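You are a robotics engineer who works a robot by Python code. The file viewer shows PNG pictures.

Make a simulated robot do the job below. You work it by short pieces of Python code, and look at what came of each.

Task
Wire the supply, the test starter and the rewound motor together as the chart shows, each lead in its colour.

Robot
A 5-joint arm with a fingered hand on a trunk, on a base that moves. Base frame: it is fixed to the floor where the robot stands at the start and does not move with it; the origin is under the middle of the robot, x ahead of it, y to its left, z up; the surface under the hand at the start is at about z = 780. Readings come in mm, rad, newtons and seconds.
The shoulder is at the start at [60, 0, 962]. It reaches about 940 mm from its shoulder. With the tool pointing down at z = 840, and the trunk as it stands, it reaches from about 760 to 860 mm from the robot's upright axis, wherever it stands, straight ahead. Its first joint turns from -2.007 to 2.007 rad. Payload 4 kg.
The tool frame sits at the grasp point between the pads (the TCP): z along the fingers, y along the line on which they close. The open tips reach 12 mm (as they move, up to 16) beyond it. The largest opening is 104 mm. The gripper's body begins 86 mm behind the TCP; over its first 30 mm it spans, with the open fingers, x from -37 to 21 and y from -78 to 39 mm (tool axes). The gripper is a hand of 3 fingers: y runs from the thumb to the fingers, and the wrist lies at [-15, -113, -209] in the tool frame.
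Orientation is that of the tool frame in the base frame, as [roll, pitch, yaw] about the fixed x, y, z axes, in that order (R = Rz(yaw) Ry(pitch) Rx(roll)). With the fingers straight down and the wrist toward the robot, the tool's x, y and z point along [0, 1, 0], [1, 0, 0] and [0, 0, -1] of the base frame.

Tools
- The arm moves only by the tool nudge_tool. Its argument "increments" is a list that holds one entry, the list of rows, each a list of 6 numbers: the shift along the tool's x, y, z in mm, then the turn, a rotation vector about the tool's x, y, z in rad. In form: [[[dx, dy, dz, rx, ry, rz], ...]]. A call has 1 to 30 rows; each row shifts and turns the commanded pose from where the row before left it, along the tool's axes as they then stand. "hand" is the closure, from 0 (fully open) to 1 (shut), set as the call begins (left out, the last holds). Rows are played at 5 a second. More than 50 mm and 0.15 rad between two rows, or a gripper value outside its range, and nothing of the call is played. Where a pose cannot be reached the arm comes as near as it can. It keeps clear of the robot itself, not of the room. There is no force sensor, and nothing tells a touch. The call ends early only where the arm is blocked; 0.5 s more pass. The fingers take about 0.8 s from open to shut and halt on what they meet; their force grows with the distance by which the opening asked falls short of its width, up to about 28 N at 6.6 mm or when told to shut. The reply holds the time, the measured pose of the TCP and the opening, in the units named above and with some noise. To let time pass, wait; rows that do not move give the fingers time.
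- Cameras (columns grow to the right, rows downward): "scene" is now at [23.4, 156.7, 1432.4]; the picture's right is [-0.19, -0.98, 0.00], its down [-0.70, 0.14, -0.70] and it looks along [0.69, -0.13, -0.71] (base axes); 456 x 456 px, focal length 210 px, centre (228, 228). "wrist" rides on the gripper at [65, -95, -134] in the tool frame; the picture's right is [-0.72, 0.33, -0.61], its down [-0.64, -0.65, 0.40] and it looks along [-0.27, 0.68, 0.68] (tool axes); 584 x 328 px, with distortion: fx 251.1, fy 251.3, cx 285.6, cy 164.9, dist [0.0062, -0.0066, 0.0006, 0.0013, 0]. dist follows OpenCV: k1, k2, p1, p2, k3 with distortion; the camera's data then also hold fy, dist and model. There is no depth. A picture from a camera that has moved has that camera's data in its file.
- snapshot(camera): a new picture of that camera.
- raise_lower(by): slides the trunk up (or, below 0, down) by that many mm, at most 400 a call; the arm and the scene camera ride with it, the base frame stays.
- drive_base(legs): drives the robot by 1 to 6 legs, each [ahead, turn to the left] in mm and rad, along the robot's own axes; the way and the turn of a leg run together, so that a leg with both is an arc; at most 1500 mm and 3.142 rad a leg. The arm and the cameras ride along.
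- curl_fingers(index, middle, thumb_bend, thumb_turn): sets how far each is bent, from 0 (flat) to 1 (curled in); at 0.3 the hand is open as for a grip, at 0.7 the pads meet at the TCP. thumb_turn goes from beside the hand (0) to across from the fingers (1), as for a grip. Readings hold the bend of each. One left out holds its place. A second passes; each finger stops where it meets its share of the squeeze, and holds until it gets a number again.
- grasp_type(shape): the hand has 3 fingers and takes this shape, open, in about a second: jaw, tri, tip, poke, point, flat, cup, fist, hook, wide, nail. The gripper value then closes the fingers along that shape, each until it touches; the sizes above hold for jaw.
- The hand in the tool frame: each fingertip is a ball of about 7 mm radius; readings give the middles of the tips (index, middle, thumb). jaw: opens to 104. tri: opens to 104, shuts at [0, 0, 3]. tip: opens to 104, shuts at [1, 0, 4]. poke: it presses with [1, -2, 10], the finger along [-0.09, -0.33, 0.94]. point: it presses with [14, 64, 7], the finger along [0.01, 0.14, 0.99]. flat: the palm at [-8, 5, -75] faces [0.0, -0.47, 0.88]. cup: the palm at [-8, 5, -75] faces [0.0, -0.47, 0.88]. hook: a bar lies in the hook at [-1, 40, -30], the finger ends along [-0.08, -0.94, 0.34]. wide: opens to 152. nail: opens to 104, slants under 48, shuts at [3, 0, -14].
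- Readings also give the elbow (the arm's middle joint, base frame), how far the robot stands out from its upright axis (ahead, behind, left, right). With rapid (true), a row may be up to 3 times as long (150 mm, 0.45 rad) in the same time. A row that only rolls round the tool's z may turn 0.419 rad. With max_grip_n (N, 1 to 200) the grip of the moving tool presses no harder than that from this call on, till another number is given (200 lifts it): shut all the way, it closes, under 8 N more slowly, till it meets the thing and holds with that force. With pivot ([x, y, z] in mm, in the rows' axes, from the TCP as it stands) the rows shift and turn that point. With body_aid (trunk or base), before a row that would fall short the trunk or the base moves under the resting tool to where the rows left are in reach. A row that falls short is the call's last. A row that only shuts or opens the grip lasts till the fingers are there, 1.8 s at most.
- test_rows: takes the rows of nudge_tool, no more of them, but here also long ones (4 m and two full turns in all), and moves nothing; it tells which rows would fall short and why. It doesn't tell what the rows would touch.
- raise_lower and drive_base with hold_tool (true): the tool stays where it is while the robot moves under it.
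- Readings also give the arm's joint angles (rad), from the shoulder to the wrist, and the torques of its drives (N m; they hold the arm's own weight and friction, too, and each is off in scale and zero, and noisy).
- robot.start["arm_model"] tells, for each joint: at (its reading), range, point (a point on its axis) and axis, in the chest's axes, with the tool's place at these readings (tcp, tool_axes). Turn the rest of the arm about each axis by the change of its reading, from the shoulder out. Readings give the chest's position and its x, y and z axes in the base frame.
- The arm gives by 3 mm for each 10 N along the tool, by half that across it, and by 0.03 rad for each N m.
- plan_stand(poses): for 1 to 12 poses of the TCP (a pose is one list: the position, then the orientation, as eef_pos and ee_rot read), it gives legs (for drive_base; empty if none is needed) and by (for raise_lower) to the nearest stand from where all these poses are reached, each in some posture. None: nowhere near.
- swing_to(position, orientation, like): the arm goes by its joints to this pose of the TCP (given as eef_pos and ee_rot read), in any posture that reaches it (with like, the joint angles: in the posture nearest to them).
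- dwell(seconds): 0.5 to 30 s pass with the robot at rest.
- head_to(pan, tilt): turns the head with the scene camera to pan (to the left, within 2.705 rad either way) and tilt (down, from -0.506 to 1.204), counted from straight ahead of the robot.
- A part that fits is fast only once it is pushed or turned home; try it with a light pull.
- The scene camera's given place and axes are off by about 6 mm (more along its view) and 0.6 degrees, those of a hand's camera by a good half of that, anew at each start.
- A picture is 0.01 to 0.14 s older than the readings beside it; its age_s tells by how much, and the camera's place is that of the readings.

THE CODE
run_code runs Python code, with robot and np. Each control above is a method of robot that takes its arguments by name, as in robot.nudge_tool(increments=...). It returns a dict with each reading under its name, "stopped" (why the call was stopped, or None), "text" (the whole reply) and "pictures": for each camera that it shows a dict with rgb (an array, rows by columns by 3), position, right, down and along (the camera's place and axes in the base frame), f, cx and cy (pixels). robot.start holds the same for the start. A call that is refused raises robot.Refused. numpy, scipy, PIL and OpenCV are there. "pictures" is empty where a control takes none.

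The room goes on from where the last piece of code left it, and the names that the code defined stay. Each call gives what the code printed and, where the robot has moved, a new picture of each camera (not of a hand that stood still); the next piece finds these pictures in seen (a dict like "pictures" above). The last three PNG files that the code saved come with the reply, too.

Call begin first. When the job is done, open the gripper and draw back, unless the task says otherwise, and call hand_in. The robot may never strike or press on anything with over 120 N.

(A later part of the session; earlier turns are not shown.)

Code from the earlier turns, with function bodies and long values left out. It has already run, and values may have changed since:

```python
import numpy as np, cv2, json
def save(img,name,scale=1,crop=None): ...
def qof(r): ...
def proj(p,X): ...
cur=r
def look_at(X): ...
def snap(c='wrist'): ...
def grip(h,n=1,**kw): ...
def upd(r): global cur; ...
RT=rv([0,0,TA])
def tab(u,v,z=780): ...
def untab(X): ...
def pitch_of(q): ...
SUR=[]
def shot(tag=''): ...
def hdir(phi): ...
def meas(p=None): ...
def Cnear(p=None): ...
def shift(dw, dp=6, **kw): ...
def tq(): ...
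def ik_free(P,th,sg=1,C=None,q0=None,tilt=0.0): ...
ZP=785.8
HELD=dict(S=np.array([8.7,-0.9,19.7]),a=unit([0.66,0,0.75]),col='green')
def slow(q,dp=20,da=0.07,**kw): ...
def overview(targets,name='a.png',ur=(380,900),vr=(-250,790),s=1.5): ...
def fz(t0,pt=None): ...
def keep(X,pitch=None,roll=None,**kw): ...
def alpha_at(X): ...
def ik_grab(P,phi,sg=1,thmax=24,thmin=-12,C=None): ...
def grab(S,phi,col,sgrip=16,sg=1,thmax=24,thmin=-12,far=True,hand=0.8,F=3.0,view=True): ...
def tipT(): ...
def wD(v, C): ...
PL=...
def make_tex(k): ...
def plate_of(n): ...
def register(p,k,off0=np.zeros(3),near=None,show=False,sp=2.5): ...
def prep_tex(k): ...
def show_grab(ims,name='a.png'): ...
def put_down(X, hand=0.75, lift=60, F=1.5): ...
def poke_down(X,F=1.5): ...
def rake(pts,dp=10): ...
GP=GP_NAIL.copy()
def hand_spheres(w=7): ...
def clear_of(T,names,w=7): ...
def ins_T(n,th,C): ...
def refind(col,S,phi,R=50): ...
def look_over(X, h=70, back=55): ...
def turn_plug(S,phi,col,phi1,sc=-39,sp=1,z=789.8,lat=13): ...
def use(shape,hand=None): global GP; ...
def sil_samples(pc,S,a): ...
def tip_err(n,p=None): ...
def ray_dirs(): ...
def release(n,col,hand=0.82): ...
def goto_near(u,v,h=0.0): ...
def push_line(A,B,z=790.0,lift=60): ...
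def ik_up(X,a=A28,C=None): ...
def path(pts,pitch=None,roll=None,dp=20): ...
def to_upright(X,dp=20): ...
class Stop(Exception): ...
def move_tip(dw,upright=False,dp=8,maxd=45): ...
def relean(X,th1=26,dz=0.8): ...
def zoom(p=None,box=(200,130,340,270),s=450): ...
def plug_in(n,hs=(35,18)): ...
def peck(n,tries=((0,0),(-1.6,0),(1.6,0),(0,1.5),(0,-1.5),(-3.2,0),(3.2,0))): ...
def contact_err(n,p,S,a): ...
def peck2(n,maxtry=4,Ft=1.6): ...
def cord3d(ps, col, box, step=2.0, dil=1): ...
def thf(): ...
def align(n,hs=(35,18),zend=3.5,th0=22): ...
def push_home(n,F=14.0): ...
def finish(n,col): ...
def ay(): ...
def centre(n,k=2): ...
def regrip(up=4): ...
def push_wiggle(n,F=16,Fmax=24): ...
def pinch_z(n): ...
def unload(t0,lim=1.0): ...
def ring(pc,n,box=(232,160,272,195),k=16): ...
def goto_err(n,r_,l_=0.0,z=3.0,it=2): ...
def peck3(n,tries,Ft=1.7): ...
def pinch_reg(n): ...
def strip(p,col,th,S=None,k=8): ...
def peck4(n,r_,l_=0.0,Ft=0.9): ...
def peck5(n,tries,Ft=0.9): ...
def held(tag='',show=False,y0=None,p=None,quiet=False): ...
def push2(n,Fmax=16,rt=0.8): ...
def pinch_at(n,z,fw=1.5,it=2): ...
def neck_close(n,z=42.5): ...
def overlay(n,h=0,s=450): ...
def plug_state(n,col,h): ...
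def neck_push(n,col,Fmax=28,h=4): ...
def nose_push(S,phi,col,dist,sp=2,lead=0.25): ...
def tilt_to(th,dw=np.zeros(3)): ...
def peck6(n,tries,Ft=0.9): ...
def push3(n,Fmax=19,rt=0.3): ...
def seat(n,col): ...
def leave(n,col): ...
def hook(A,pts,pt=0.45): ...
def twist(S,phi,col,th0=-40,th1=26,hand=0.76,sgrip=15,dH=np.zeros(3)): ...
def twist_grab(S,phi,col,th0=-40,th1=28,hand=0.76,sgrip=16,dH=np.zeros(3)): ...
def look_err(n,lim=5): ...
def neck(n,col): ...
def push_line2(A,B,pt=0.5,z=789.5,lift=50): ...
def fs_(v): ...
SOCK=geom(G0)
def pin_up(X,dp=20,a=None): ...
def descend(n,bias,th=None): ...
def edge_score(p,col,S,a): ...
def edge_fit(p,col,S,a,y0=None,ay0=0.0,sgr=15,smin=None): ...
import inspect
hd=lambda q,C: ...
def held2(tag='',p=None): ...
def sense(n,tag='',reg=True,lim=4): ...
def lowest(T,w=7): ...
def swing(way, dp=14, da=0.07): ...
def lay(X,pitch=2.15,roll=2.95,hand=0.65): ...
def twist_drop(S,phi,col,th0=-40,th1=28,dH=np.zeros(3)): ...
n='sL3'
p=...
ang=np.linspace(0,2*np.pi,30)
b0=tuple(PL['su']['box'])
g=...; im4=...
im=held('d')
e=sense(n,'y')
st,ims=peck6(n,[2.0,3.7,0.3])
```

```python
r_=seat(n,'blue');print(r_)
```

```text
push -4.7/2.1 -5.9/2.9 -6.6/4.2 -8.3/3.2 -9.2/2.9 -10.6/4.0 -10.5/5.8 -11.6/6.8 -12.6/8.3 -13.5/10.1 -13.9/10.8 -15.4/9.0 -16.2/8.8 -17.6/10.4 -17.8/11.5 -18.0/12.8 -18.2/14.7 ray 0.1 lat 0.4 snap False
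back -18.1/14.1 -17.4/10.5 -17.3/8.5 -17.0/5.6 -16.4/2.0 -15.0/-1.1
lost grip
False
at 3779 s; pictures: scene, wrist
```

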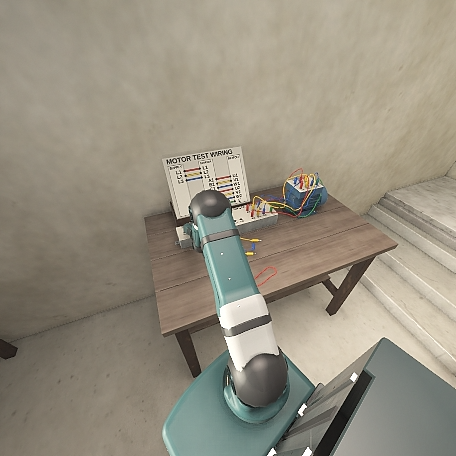

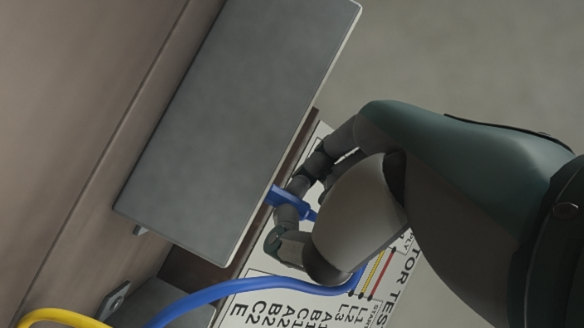

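```python
print(cur['width'],cur['fingertips'])
grip(0.83,4);pinch_at(n,42.5,fw=3.3);upd(robot.dwell(seconds=0.5))
lat,top,l,pc=plug_state(n,'blue',2);print('top',top,'lat',lat)
save(np.hstack([overlay(n),zoom()]),'a.png')
```

```text
2.2 [[4.3, 7.2, -12.9], [-7.8, -1.5, -57.4], [3.5, -14.5, -15.0]]
  pinch [ 0.2  1.1 19.3]
  pinch [ 1.6 -1.1 42. ]
top 29.75 lat 0.25
at 3784 s; pictures: scene, wrist, a.png
```

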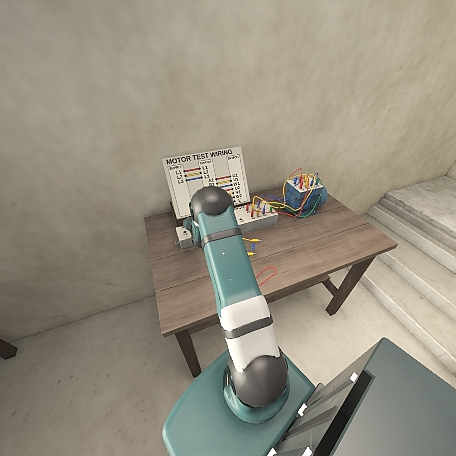

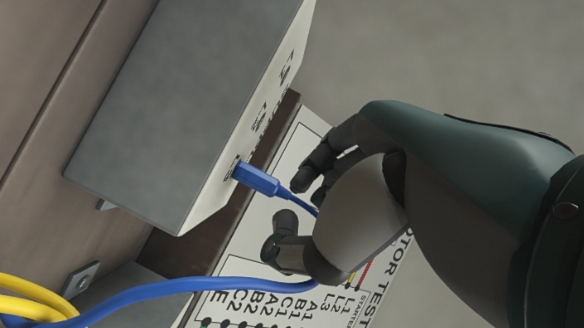

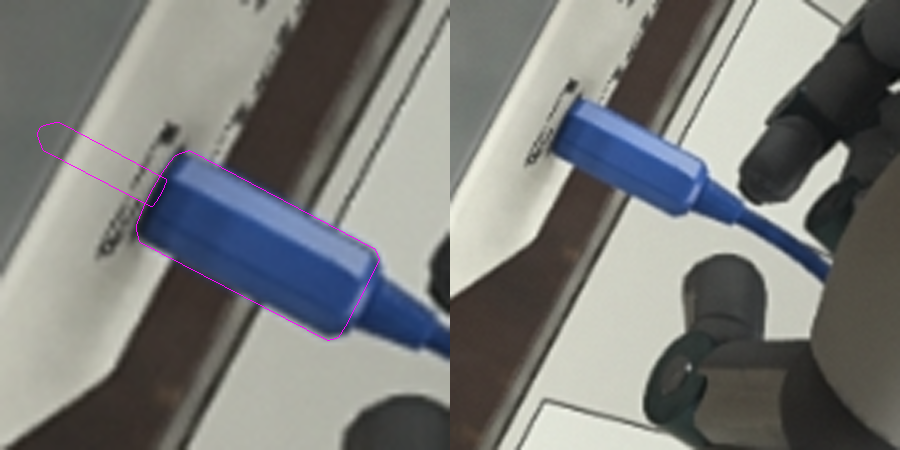

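```python
leave(n,'blue');HELD['freeze']=False;HELD['y0']=-2.3
shift(RT@np.array([-40,20,70]),dp=20)
keep(tab(620,480,1030))
acc=overview([(tab(650,340,780),300,1.3,-1.2)],name='a.png',ur=(500,820),vr=(150,560),s=2.7);p1=SUR[-1]
save(p1['rgb'],'b.png',scale=1.7)
```

```text
at 3792 s; pictures: scene, wrist, a.png, b.png
```

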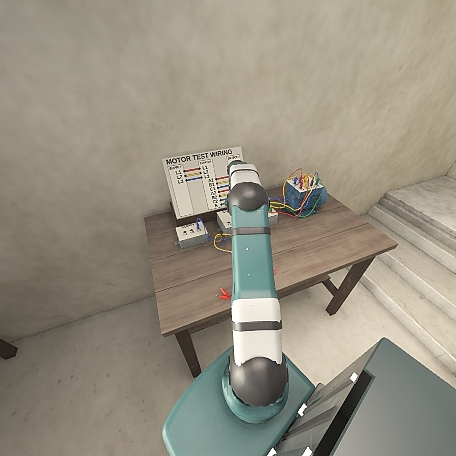

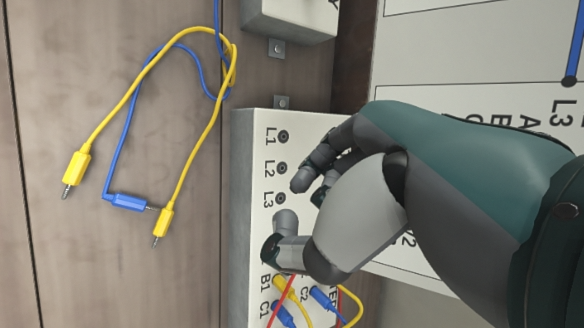

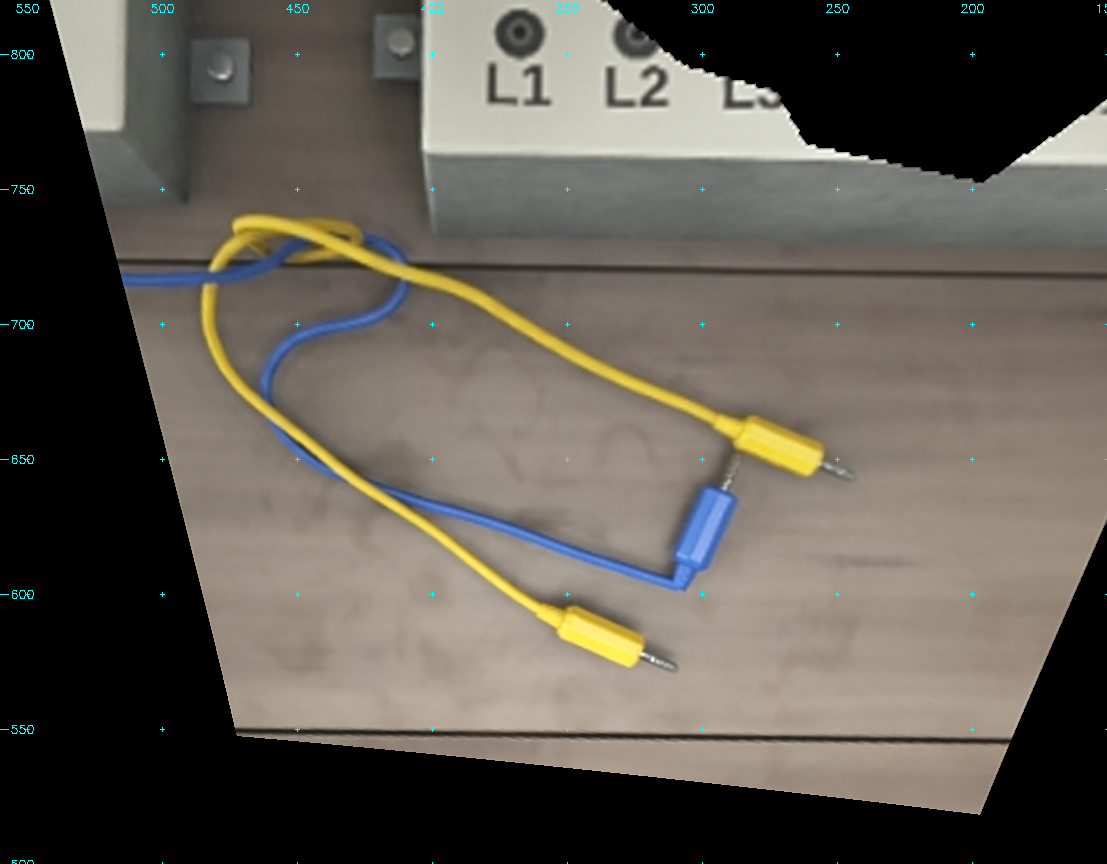

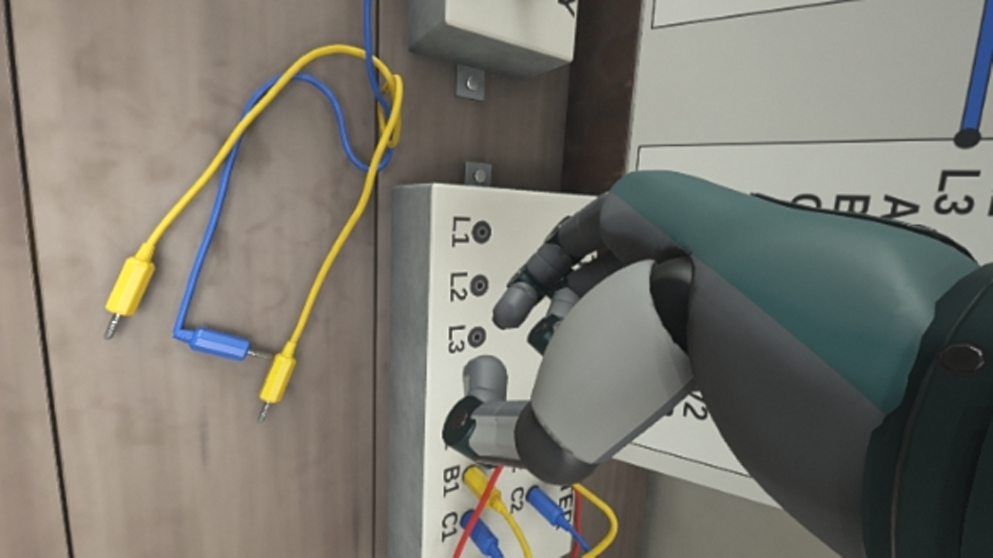

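```python
keep(tab(590,350,960))
S=tab(579,323,ZP);phi=np.radians(-115)
print(ik_grab(S-hdir(phi)*16,phi,-1,8,-8)[1])
S,phi,ims=grab(S,phi,'yellow',sg=-1,thmin=-8,thmax=8,hand=0.8,far=True)
save(np.hstack([cv2.resize(i,(400,400),interpolation=cv2.INTER_CUBIC) for i in ims]),'a.png');print(HELD['S'],HELD['a'])
```

```text
{'th': np.float64(2.9), 'skew': np.float64(-0.0), 'err': np.float64(0.0)}
fit yellow [581.375 323.481 785.8  ] phi -113.5 n 132 rms 0.20
{'th': np.float64(3.8), 'skew': np.float64(0.0), 'err': np.float64(0.0)}
touch z 788.2 F 3.3
w 9.0 5.8 [[4.5, 9.3, -13.5], [-8.0, -2.9, -59.3], [2.6, -10.8, -15.3]]
[-13.623  -1.093 -12.022] [-0.998  0.002  0.066]
at 3808 s; pictures: scene, wrist, a.png
```

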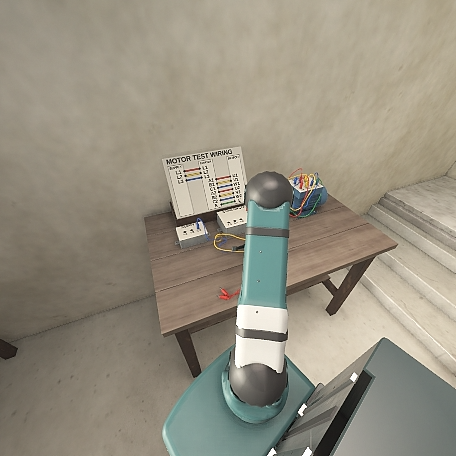

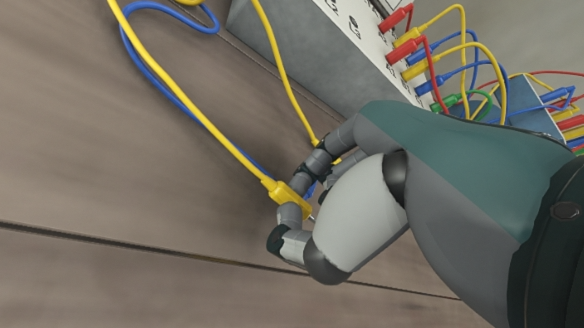

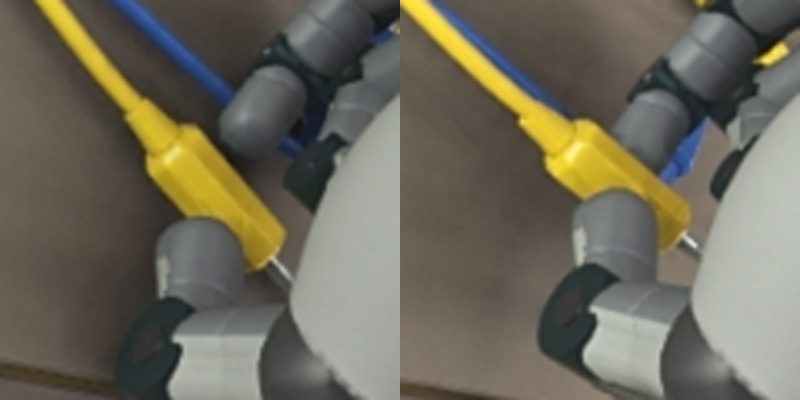

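```python
r0=qof(cur)[4]
swing([(tab(580,345,845),1.1,r0),(tab(550,400,870),1.57,0.5),(tab(535,480,875),1.57,1.3),(tab(545,555,870),1.57,2.1),(tab(570,600,860),1.7,2.9)]);p1=shot();print(cur['width'])
if cur['width']>2:
    P,T=lay(tab(580,605))
    swing([(P+[0,0,110],1.57,2.0),(P+[0,0,130],1.3,0.5),(P+[0,0,120],0.93,0.0)],dp=25,da=0.11)
    look_over(P,h=90);S,phi,im=refind('yellow',np.r_[P[:2],ZP]+hdir(1.9)*15,1.9,R=45);save(im,'a.png');print(untab(S),np.degrees(phi),np.degrees(alpha_at(S)))
save(p1['rgb'],'b.png')
```

```text
5.8
lay z 789.5 F 0.3
plug yellow [582.873 599.649 785.8  ] phi 142.0 len 36.8 wid 14.1
fit yellow [569.83 609.68 785.8 ] phi 141.9 n 126 rms 0.26
[569.83 609.68 785.8 ] 141.91106531602372 3.3738703653380995
at 3838 s; pictures: scene, wrist, a.png, b.png
```

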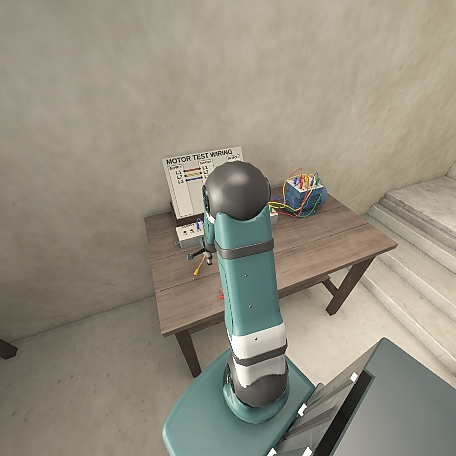

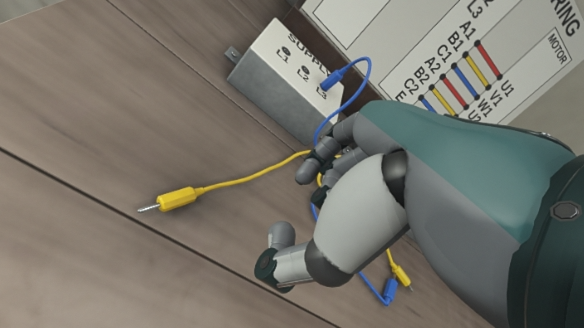

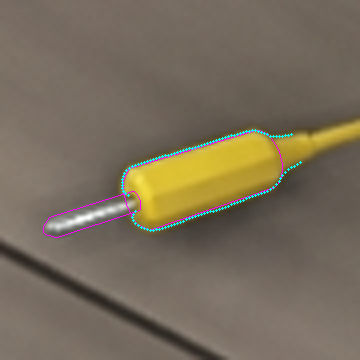

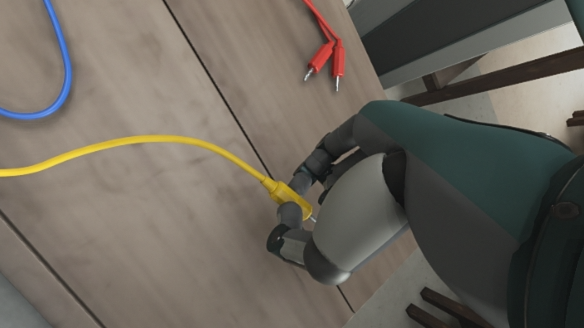

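```python
twist_grab(S,phi,'yellow',th0=-46,th1=28,dH=RT@np.array([50,25,0]));print(ay(),thf())
```

```text
skew -4.391944427640166 [ 0.253  0.735  2.375 -0.952 -1.044]
fit yellow [572.587 610.041 785.8  ] phi 141.0 n 132 rms 0.19
touch z 788.2 F 2.9
w 8.4
w 6.8 z 788.1997626679594 [[4.5, 6.5, -14.4], [-8.4, -2.8, -53.7], [2.9, -15.3, -15.6]]
w 0.7 [[6.5, 5.0, -13.1], [-8.8, -1.1, -58.0], [2.7, -13.6, -15.0]]
got w 0.7 S [17.9 -2.3 -0.7] th 32.7 res 0.19 n 49 tip [681.1 662.8 800. ] off-vert 85.3
-0.22710334345449837 32.7094930513842
at 3863 s; pictures: scene, wrist, b.png
```

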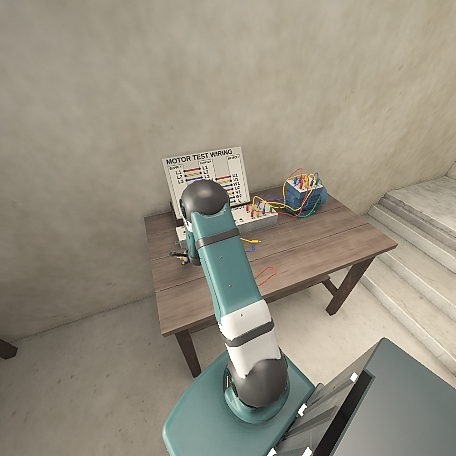

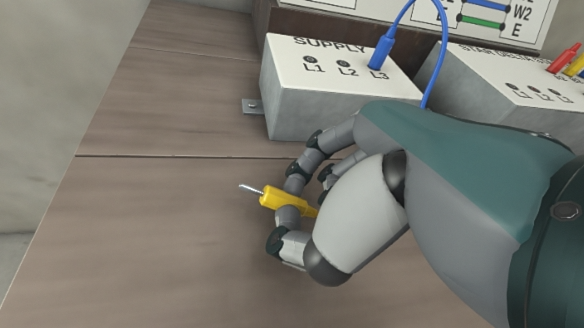

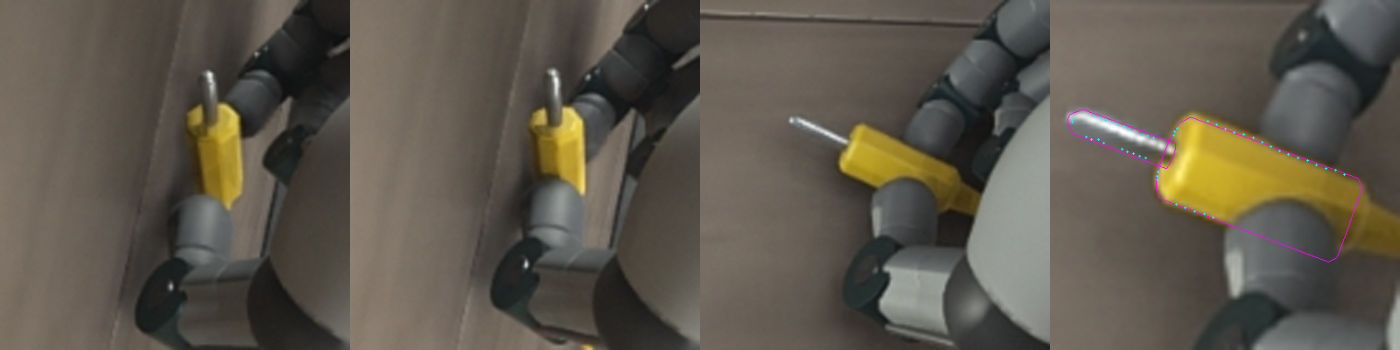

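```python
def drop_refind(col,th1=28):
    T=meas();X=(T@np.r_[GP,1])[:3];aw=untab(T[:3,:3]@np.array([np.cos(np.radians(th1)),0,np.sin(np.radians(th1))]));phi=np.arctan2(aw[1],aw[0])
    put_down(X,hand=0.65,lift=45);look_over(X,h=70)
    S,phi,im=refind(col,np.r_[X[:2],ZP]+hdir(phi)*15,phi,R=40);save(im,'a.png');print(untab(S),np.degrees(phi),np.degrees(alpha_at(S)),ik_grab(S-hdir(phi)*16,phi,1,28,22)[1])
    return S,phi
S,phi=drop_refind('yellow')
```

```text
touch z 788.9 F 1.9
plug yellow [662.073 630.918 785.8  ] phi 113.1 len 35.7 wid 14.2
fit yellow [655.556 646.065 785.8  ] phi 112.7 n 147 rms 0.19
[655.556 646.065 785.8  ] 112.66250999038685 6.665959709531029 {'th': np.float64(22.0), 'skew': np.float64(-47.1), 'err': np.float64(0.0)}
at 3873 s; pictures: scene, wrist, a.png
```

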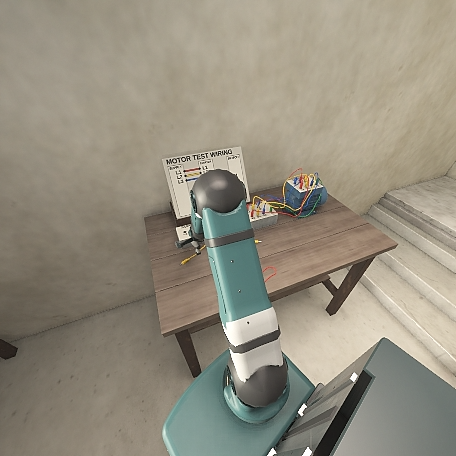

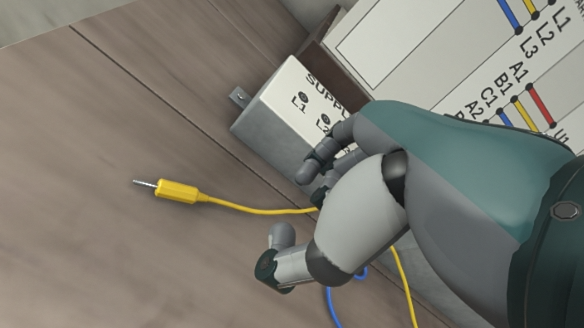

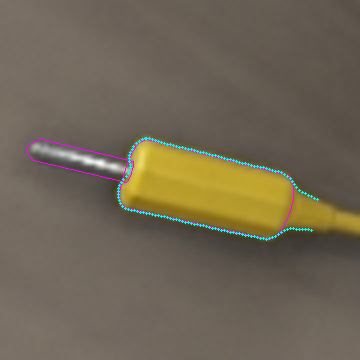

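```python
src=inspect.getsource(twist_grab).replace("def twist_grab(S,phi,col,th0=-40,th1=28,hand=0.76,sgrip=16,dH=np.zeros(3)):","def twist_grab2(S,phi,col,th0=-40,th1=28,hand=0.76,sgrip=16,dH=np.zeros(3),Fg0=12):").replace("grip(1.0,8,max_grip_n=5);shift([0,0,1.5]);","grip(1.0,8,max_grip_n=5);shift([0,0,1.5]);grip(1.0,3,max_grip_n=Fg0);print(cur['fingertips']);")
exec(src)
twist_grab2(S,phi,'yellow',th0=-16,th1=26,dH=RT@np.array([-3,5,0]),Fg0=14);print(ay(),thf())
```

```text
skew 2.0632637685858484 [ 0.239  0.739  1.976 -0.269 -0.445]
fit yellow [653.961 646.179 785.8  ] phi 113.0 n 125 rms 0.22
touch z 787.6 F 4.0
[[4.2, 10.2, -14.4], [-8.2, -1.4, -57.7], [2.3, -13.1, -16.3]]
w 8.0
w 7.0 z 788.6982159891691 [[4.1, 8.6, -14.0], [-9.9, -3.1, -58.8], [3.2, -13.4, -15.2]]
w 6.3 [[4.1, 8.6, -14.0], [-8.9, -1.6, -59.8], [3.2, -13.4, -15.2]]
got w 6.3 S [15.8 -2.3 -8.1] th 20.4 res 0.12 n 46 tip [688.6 665.4 807.9] off-vert 95.4
-0.05738410237544897 20.443119960925124
at 3892 s; pictures: scene, wrist, b.png
```

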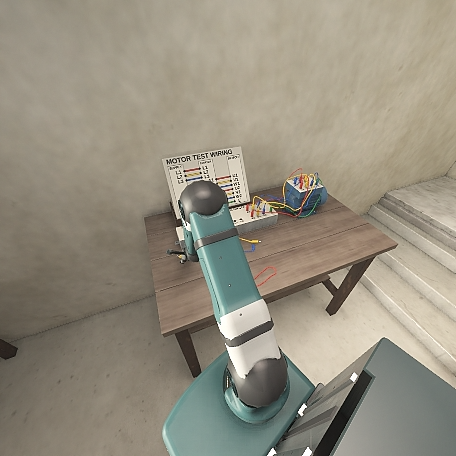

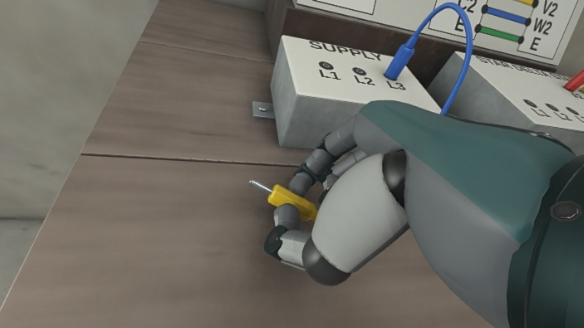

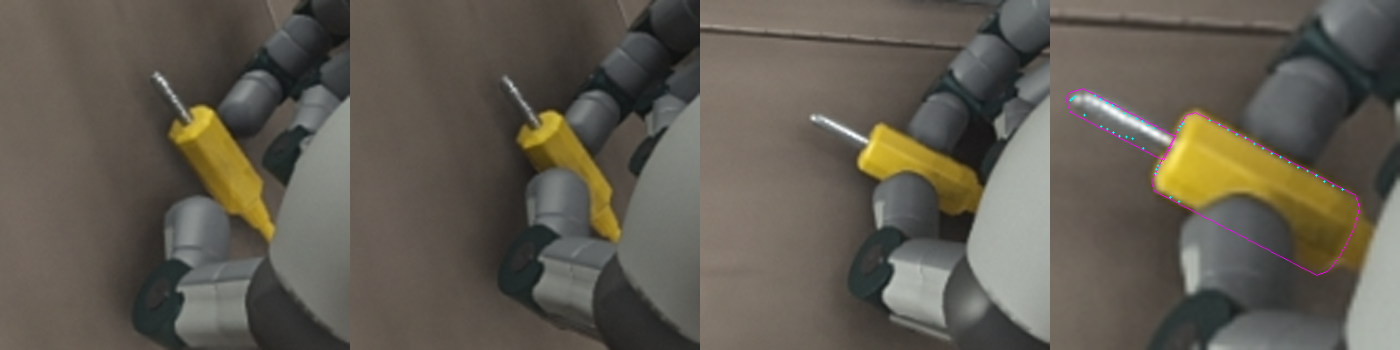

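```python
n='sL2';HELD['y0']=-2.3
keep(tab(660,590,885));held('a')
to_upright(SOCK[n]+RT@np.array([-100,0,65]),dp=12);im=held('b');print(cur['fingertips'],ay())
to_upright(SOCK[n]+[0,0,55],dp=10);HELD['off']=RT@np.array([-0.7,-0.9,0]);HELD['freeze']=False
im2=held('c');sense(n,'50');save(np.hstack([im,im2]),'a.png')
```

```text
a w 6.3 S [15.9 -2.3 -8.4] th 19.9 res 0.14 n 42 tip [674.1 618.6 887.5] off-vert 96.0
b w 6.4 S [ 16.4  -2.3 -10.8] th 11.8 res 0.06 n 39 tip [693.7 561.  906.1] off-vert 8.2
[[3.2, 8.3, -13.7], [-8.9, -1.6, -59.8], [3.2, -13.4, -15.2]] -0.014145713964916148
c w 7.0 S [ 17.1  -2.3 -10.6] th 12.1 res 0.19 n 50 tip [796.6 558.3 895.3] off-vert 0.4
50 w 7.0 S [ 17.2  -2.3 -10.7] th 11.4 res 0.18 n 50
   err [-1.457 -1.107 54.859] cc 0.98 n 10196 off [-2.319 -1.075 -0.111]
at 3907 s; pictures: scene, wrist, a.png
```

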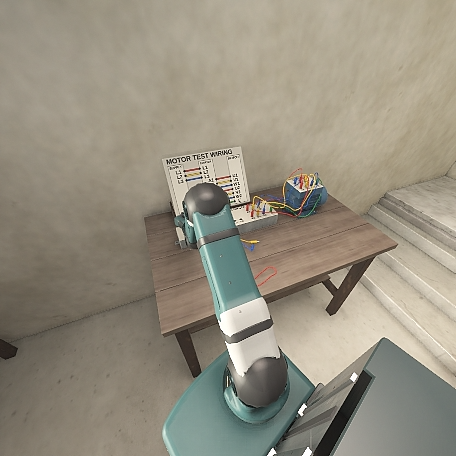

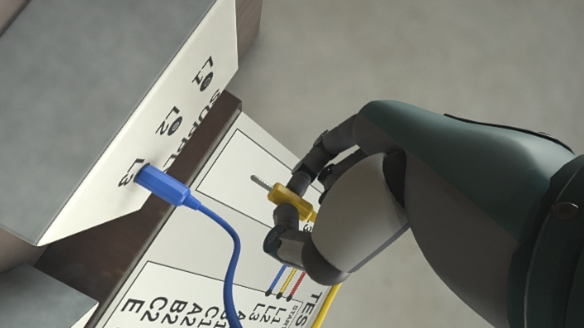

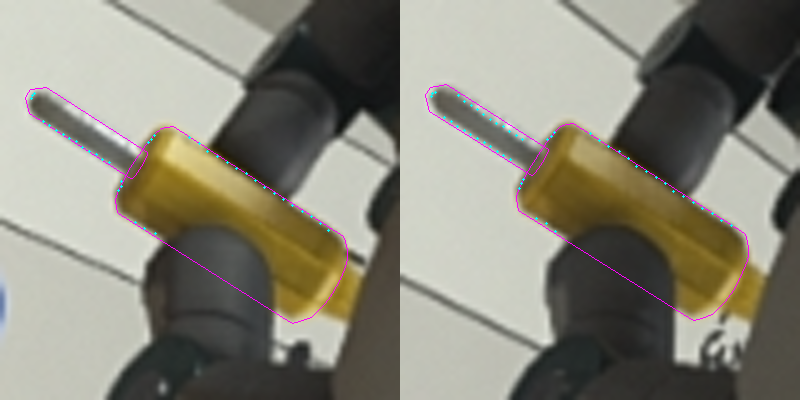

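```python
e=tip_err(n)
for h in (35,13):
    tilt_to(19.5,np.array([0,0,h])+ray_dirs()[0]*0.5-e);e=sense(n,str(h))
s0,_=strip(SUR[-1],HELD['col'],thf(),HELD['S']);save(s0,'b.png');print('ay',round(ay(),2),cur['fingertips'])
save(np.hstack([zoom(),cv2.resize(HELD['im'],(450,450))]),'a.png')
```

```text
35 w 6.7 S [ 18.   -2.3 -11.9] th 8.4 res 0.21 n 51
   err [-1.168  0.657 34.891] cc 0.97 n 8473 off [-0.533 -1.738 -0.573]
13 w 6.8 S [ 18.4  -2.3 -12.4] th 7.5 res 0.07 n 45
   err [-0.316  1.271 12.247] cc 0.92 n 4254 off [-0.769 -1.002  0.581]
ay 0.0 [[5.0, 9.4, -13.7], [-8.9, -1.6, -59.8], [5.3, -12.9, -15.2]]
at 3918 s; pictures: scene, wrist, b.png, a.png
```

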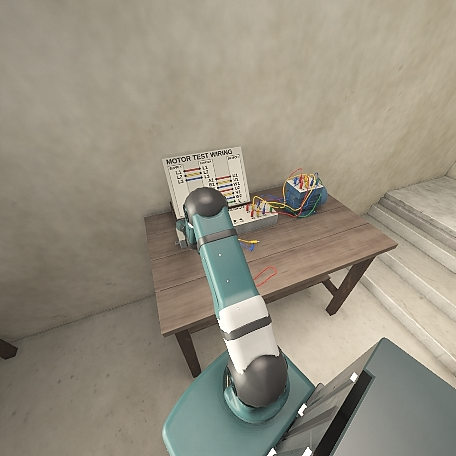

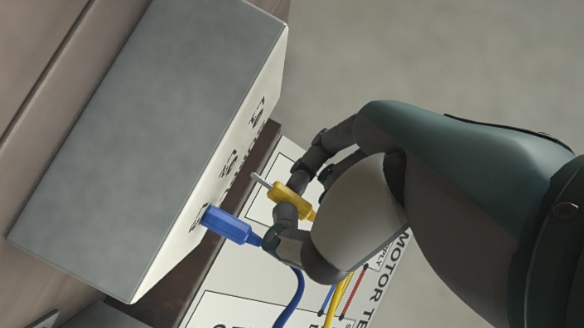

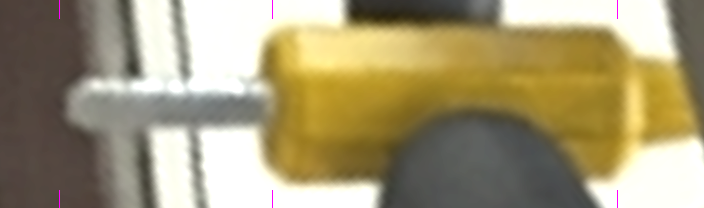

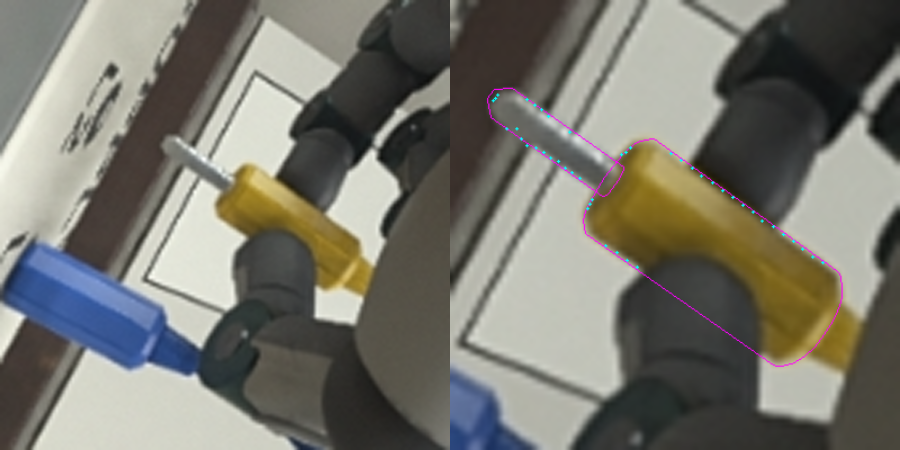

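```python
st,ims=peck6(n,[-1.2,-2.9,0.6]);print(st);save(np.hstack(ims),'a.png');print(cur['fingertips'])
```

```text
-1.2 blk pre -1.2 0.2 1.3 | -0.2/-0.2 -0.0/-0.1 -1.1/0.7 -1.1/2.2 | kin -0.4 0.3 img 0.2 1.0 z -2.4 dS [-0.1  0.  -0.3] 6.6 ay -0.07 th 11
-2.9 blk pre -1.8 -0.7 2.3 | 0.7/-0.1 0.8/0.2 -0.3/0.0 -0.2/0.1 -1.5/-0.1 -2.2/2.1 | kin -2.2 0.7 img -3.1 -0.0 z -1.6 dS [-0.4 -0.  -0.3] 6.2 ay -0.19 th 15
0.6 blk pre 0.0 0.2 0.9 | 0.9/-0.2 0.2/-0.6 -1.3/-0.5 -2.1/0.2 -2.1/0.6 -2.4/1.9 | kin 0.9 1.5 img -1.2 1.4 z -2.4 dS [-0.3  0.  -0.7] 6.1 ay -0.22 th 11
blk
[[3.4, 9.5, -12.9], [-8.9, -1.6, -59.8], [2.1, -13.3, -15.0]]
at 3975 s; pictures: scene, wrist, a.png
```

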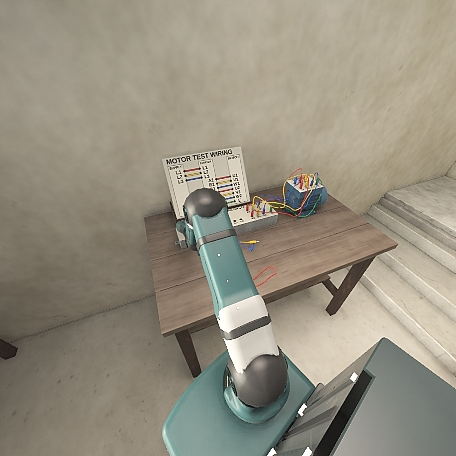

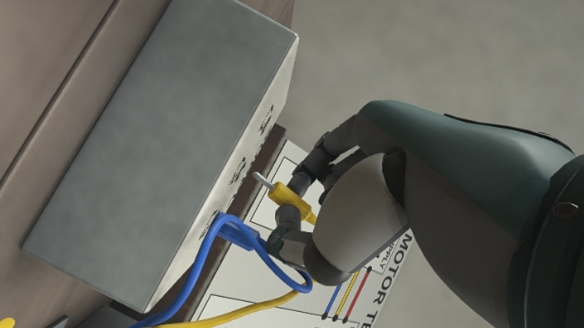

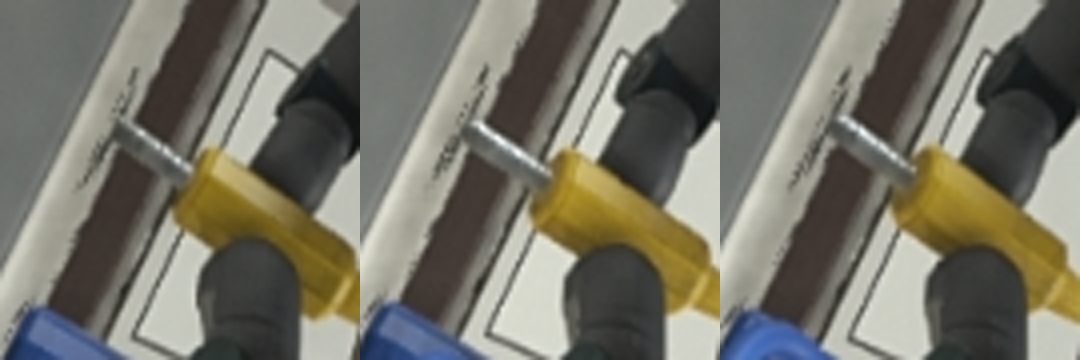

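```python
move_tip(np.array([0,0,6.]));upd(robot.dwell(seconds=1))
im=held('g');e=sense(n,'h');print(cur['fingertips'],ay());s0,_=strip(SUR[-1],'yellow',thf(),HELD['S']);save(s0,'b.png');save(np.hstack([cv2.resize(im,(450,450)),zoom()]),'a.png')
T=meas();print('lean',np.degrees(np.arcsin(-T[2,2])),'offvert',np.degrees(np.arccos(-(T[:3,:3]@HELD['a'])[2])))
```

```text
g w 5.6 S [ 18.   -2.3 -13.2] th 1.4 res 0.08 n 44 tip [794.4 562.7 854.4] off-vert 18.0
h w 5.6 S [ 17.9  -2.3 -13.6] th 0.2 res 0.10 n 51
   err [-3.687  4.132 13.309] cc 0.91 n 4572 off [-2.065  0.181 -0.269]
[[3.4, 9.5, -12.9], [-8.9, -1.6, -59.8], [2.1, -13.3, -15.0]] -0.057291095168198275
lean 19.487418506718182 offvert 19.317094187766195
at 3985 s; pictures: scene, wrist, b.png, a.png
```

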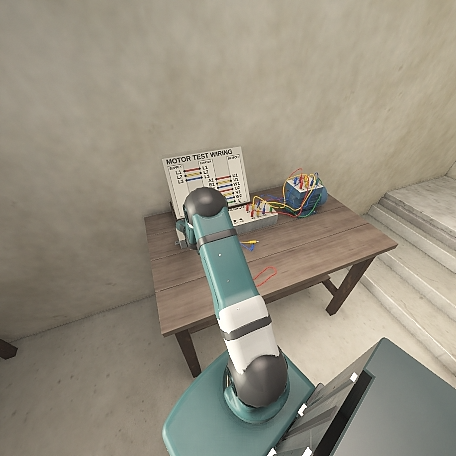

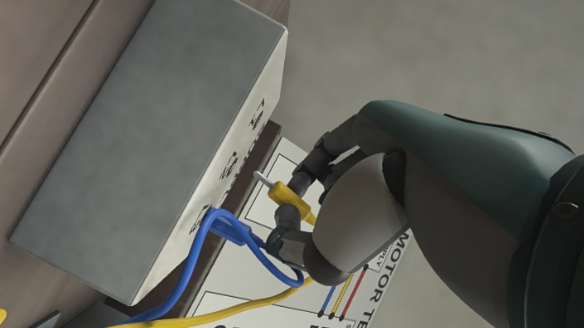

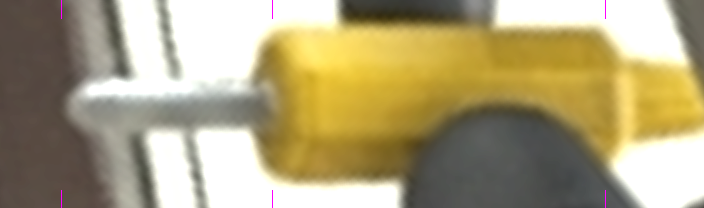

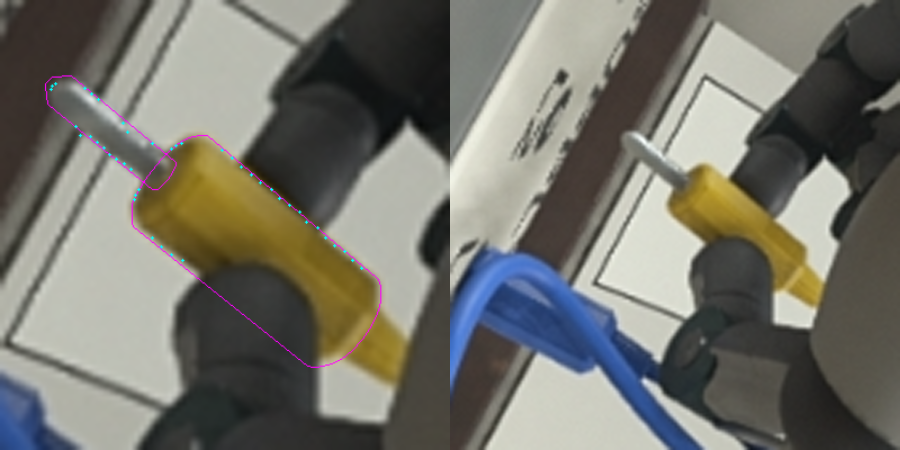

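```python
shift([0,0,35],dp=10);shift(RT@np.array([-100,20,10]),dp=12)
slow(ik_free(tab(650,600,880),np.radians(20)),dp=12);p1=shot();held('a')
slow(ik_free(tab(650,615,830),np.radians(38)),dp=12);upd(robot.dwell(seconds=0.5));t0=tq()
for z in (808,802,797,793,790.5):
    slow(ik_free(tab(650,615,z),np.radians(38),C=Cnear()),dp=6);f_=fz(t0,GP);print(z,round(f_,1),cur['width'],round(lowest(meas()),1))
    if f_>6: break
th=np.radians(33);HELD.update(a=np.array([np.cos(th),0,np.sin(th)]));HELD['S']=np.array([3,-2.3,-13.8])+HELD['a']*14
shift([0,0,25],dp=6);im=held('b');print(cur['fingertips']);save(im,'a.png');save(p1['rgb'],'b.png')
```

```text
a w 5.6 S [ 18.1  -2.3 -12.7] th 3.2 res 0.17 n 49 tip [662.9 630.9 888.2] off-vert 106.9
808 -0.4 5.4 798.7
802 -0.2 5.4 793.7
797 0.5 5.2 788.8
793 1.3 5.2 784.1
790.5 5.9 5.9 782.2
b w 5.3 S [17.7 -2.3 -8.8] th 17.1 res 0.16 n 48 tip [667.2 641.  826.9] off-vert 110.8
[[5.8, 8.4, -13.5], [-9.0, -2.3, -59.7], [2.1, -12.7, -14.4]]
at 4006 s; pictures: scene, wrist, a.png, b.png
```

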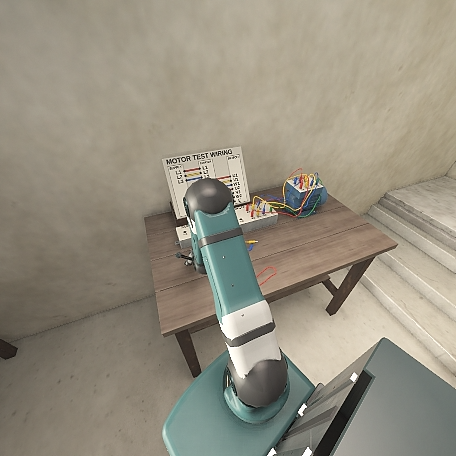

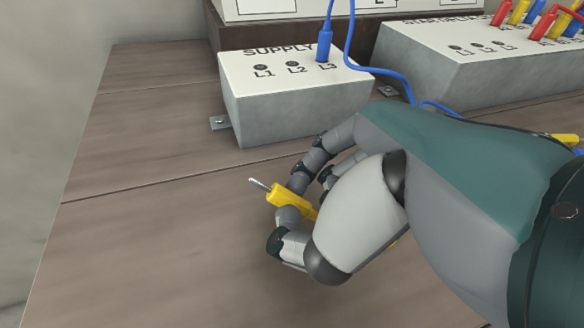

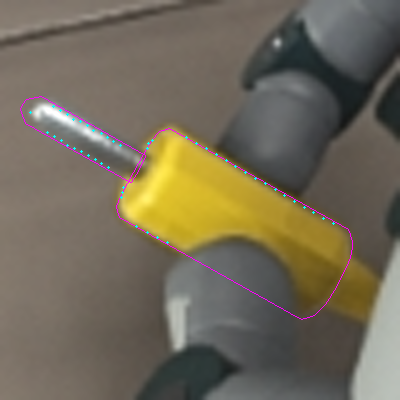

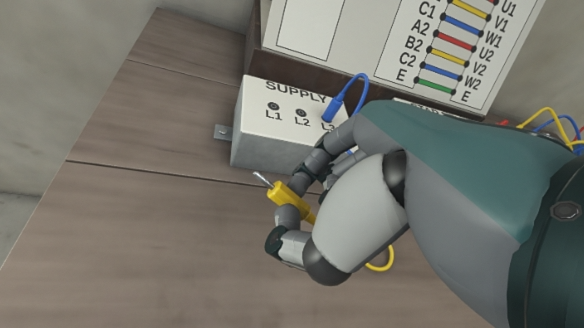

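```python
print(qof(cur),pitch_of(qof(cur)))
X=tab(640,610,815)
swing([(X,1.2,1.3),(X,1.35,1.9)],dp=10);upd(robot.dwell(seconds=0.5));p1=shot();print(cur['width'])
look_at(tab(640,580,790));p=snap('scene');save(cv2.resize(p['rgb'][150:310,150:310],(800,800),interpolation=cv2.INTER_CUBIC),'a.png')
```

```text
[ 0.319  0.707  2.196 -0.648  0.915] 0.6842999999999999
5.5
at 4012 s; pictures: scene, wrist, a.png
```

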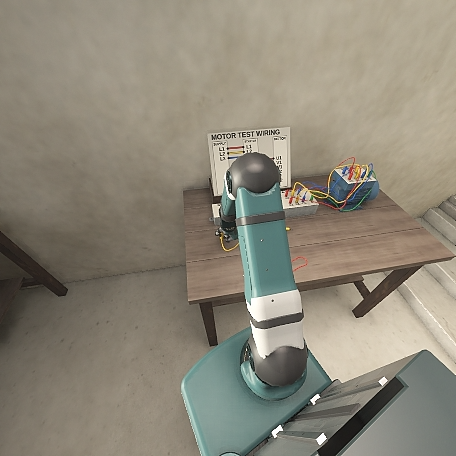

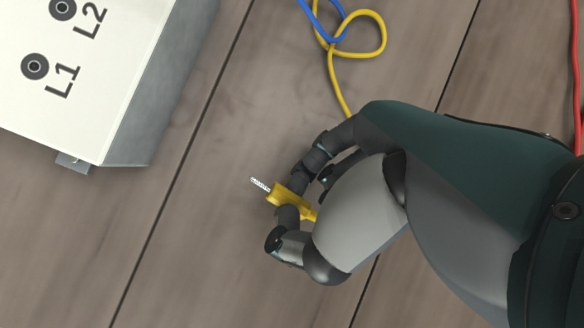

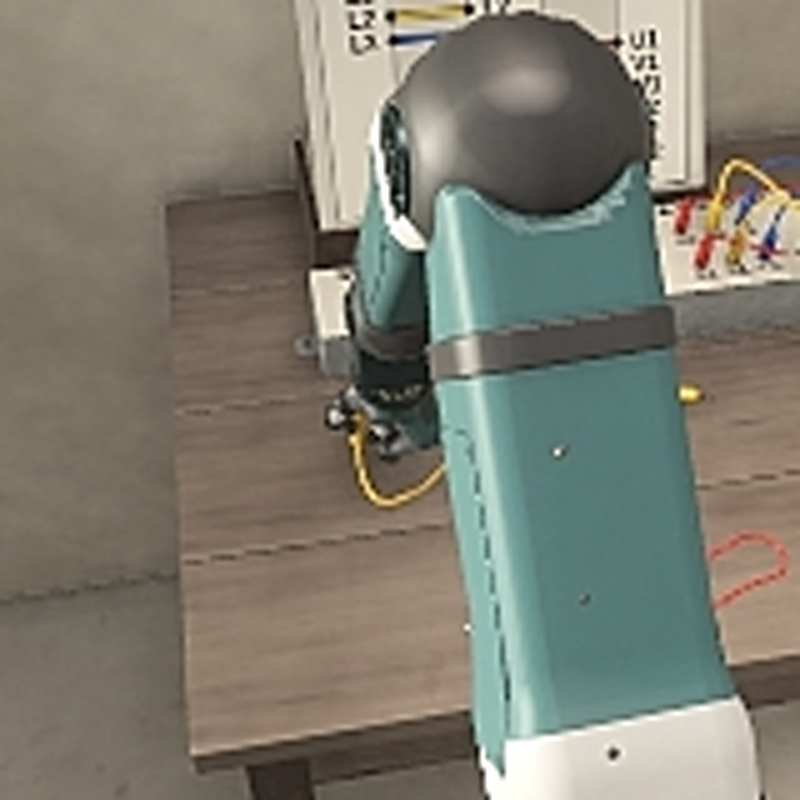

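```python
swing([(tab(660,640,815),1.0,1.4),(tab(665,645,812),0.72,0.85)],dp=10)
th=np.radians(32);HELD['a']=np.array([np.cos(th),0,np.sin(th)])
S,phi=drop_refind('yellow',th1=32)
```

```text
touch z 791.0 F 1.7
plug yellow [662.231 647.202 785.8  ] phi 57.1 len 38.1 wid 14.4
fit yellow [670.931 660.949 785.8  ] phi 57.3 n 135 rms 0.20
[670.931 660.949 785.8  ] 57.27872119858928 7.970020225045103 {'th': np.float64(28.0), 'skew': np.float64(4.3), 'err': np.float64(0.0)}
at 4023 s; pictures: scene, wrist, a.png
```

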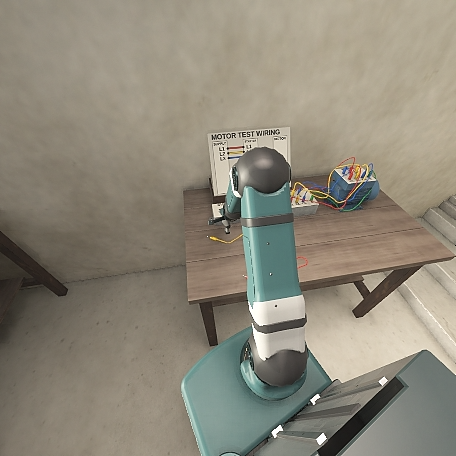

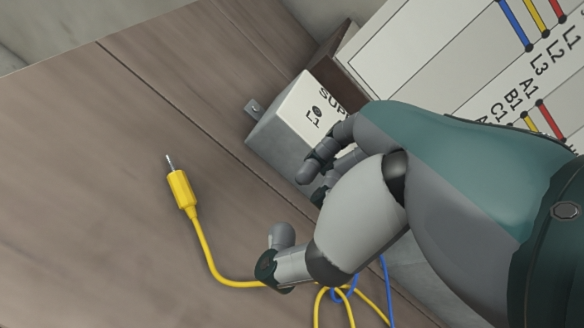

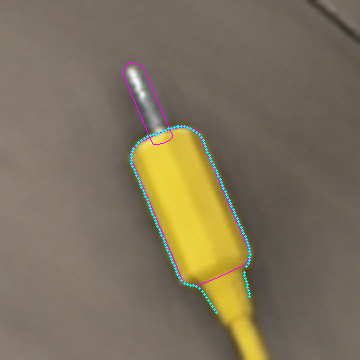

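```python
S,phi,ims=grab(S,phi,'yellow',thmin=24,thmax=30,hand=0.78,far=False);show_grab(ims);print(ay(),thf())
if cur['width']>4:
    keep(tab(660,600,885));held('a')
    to_upright(SOCK[n]+RT@np.array([-110,10,65]),dp=12);im=held('b');print(cur['fingertips'],ay());save(im,'b.png')
```

```text
fit yellow [671.175 660.311 785.8  ] phi 56.4 n 131 rms 0.18
{'th': np.float64(30.0), 'skew': np.float64(3.3), 'err': np.float64(0.0)}
touch z 788.6 F 3.1
w 7.7 5.7 [[3.7, 9.1, -13.0], [-9.1, -3.0, -57.9], [2.8, -13.7, -15.1]]
got w 5.7 S [15.6 -2.3 -3. ] th 32.2 res 0.18 n 48 tip [676.7 677.3 799.9] off-vert 87.8
-0.08249013132626161 32.20711820616247
a w 5.4 S [15.7 -2.3 -3.1] th 32.1 res 0.18 n 40 tip [678.  631.1 882.7] off-vert 87.9
b w 5.1 S [16.5 -2.3 -4.1] th 27.8 res 0.10 n 47 tip [682.9 570.1 907.7] off-vert 4.6
[[3.7, 9.1, -13.0], [-8.9, -1.5, -58.7], [2.8, -13.7, -15.1]] -0.0778884862287422
at 4042 s; pictures: scene, wrist, a.png, b.png
```

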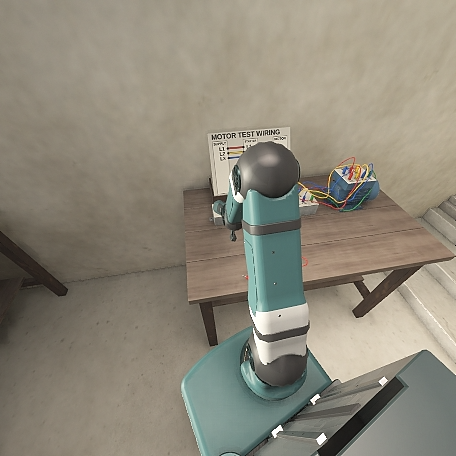

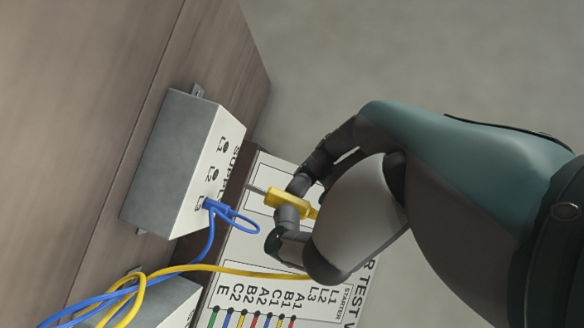

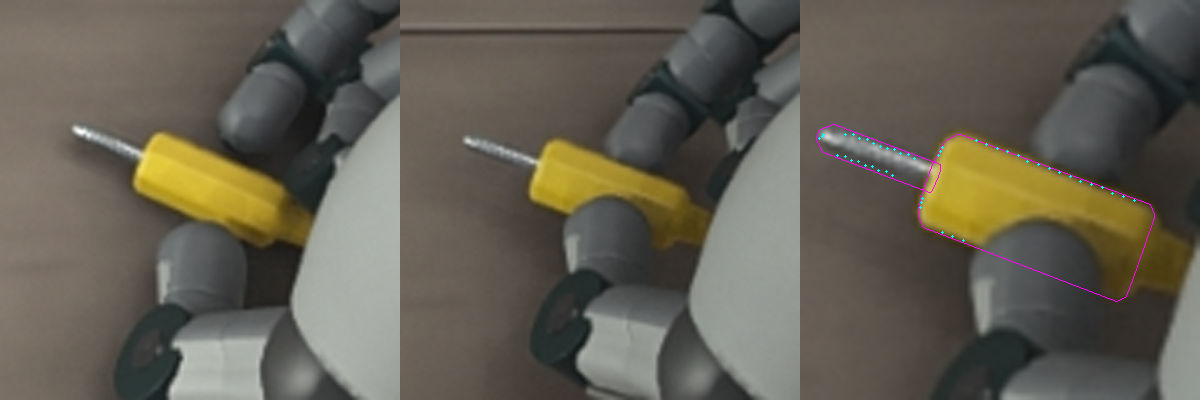

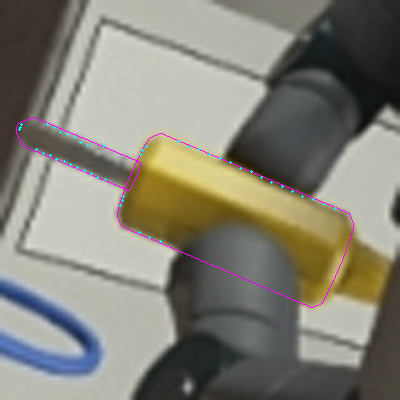

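```python
to_upright(SOCK[n]+[0,0,55],dp=10);HELD['off']=RT@np.array([-0.8,-1.0,0]);HELD['freeze']=False
held('c');sense(n,'50');descend(n,1.5);save(np.hstack([zoom(),cv2.resize(HELD['im'],(450,450))]),'a.png');print(cur['fingertips'])
```

```text
c w 5.0 S [16.7 -2.3 -4.3] th 26.1 res 0.03 n 49 tip [795.6 558.7 894.6] off-vert 1.6
50 w 5.7 S [17.9 -2.3 -5.8] th 22.2 res 0.06 n 50
   err [-4.177  2.033 53.673] cc 0.99 n 11115 off [-0.216 -0.036 -0.495]
35 w 5.7 S [18.2 -2.3 -6.1] th 20.9 res 0.08 n 51
   err [-0.555 -0.376 35.778] cc 0.98 n 8933 off [-0.576 -0.871 -0.888]
13 w 5.7 S [18.2 -2.3 -6.1] th 20.6 res 0.08 n 49
   err [ 0.32  -1.001 11.92 ] cc 0.94 n 4364 off [ 0.048 -0.233 -0.077]
ay -0.04
[[4.4, 8.2, -14.2], [-8.9, -1.5, -58.7], [4.0, -13.2, -15.3]]
at 4052 s; pictures: scene, wrist, b.png, a.png
```

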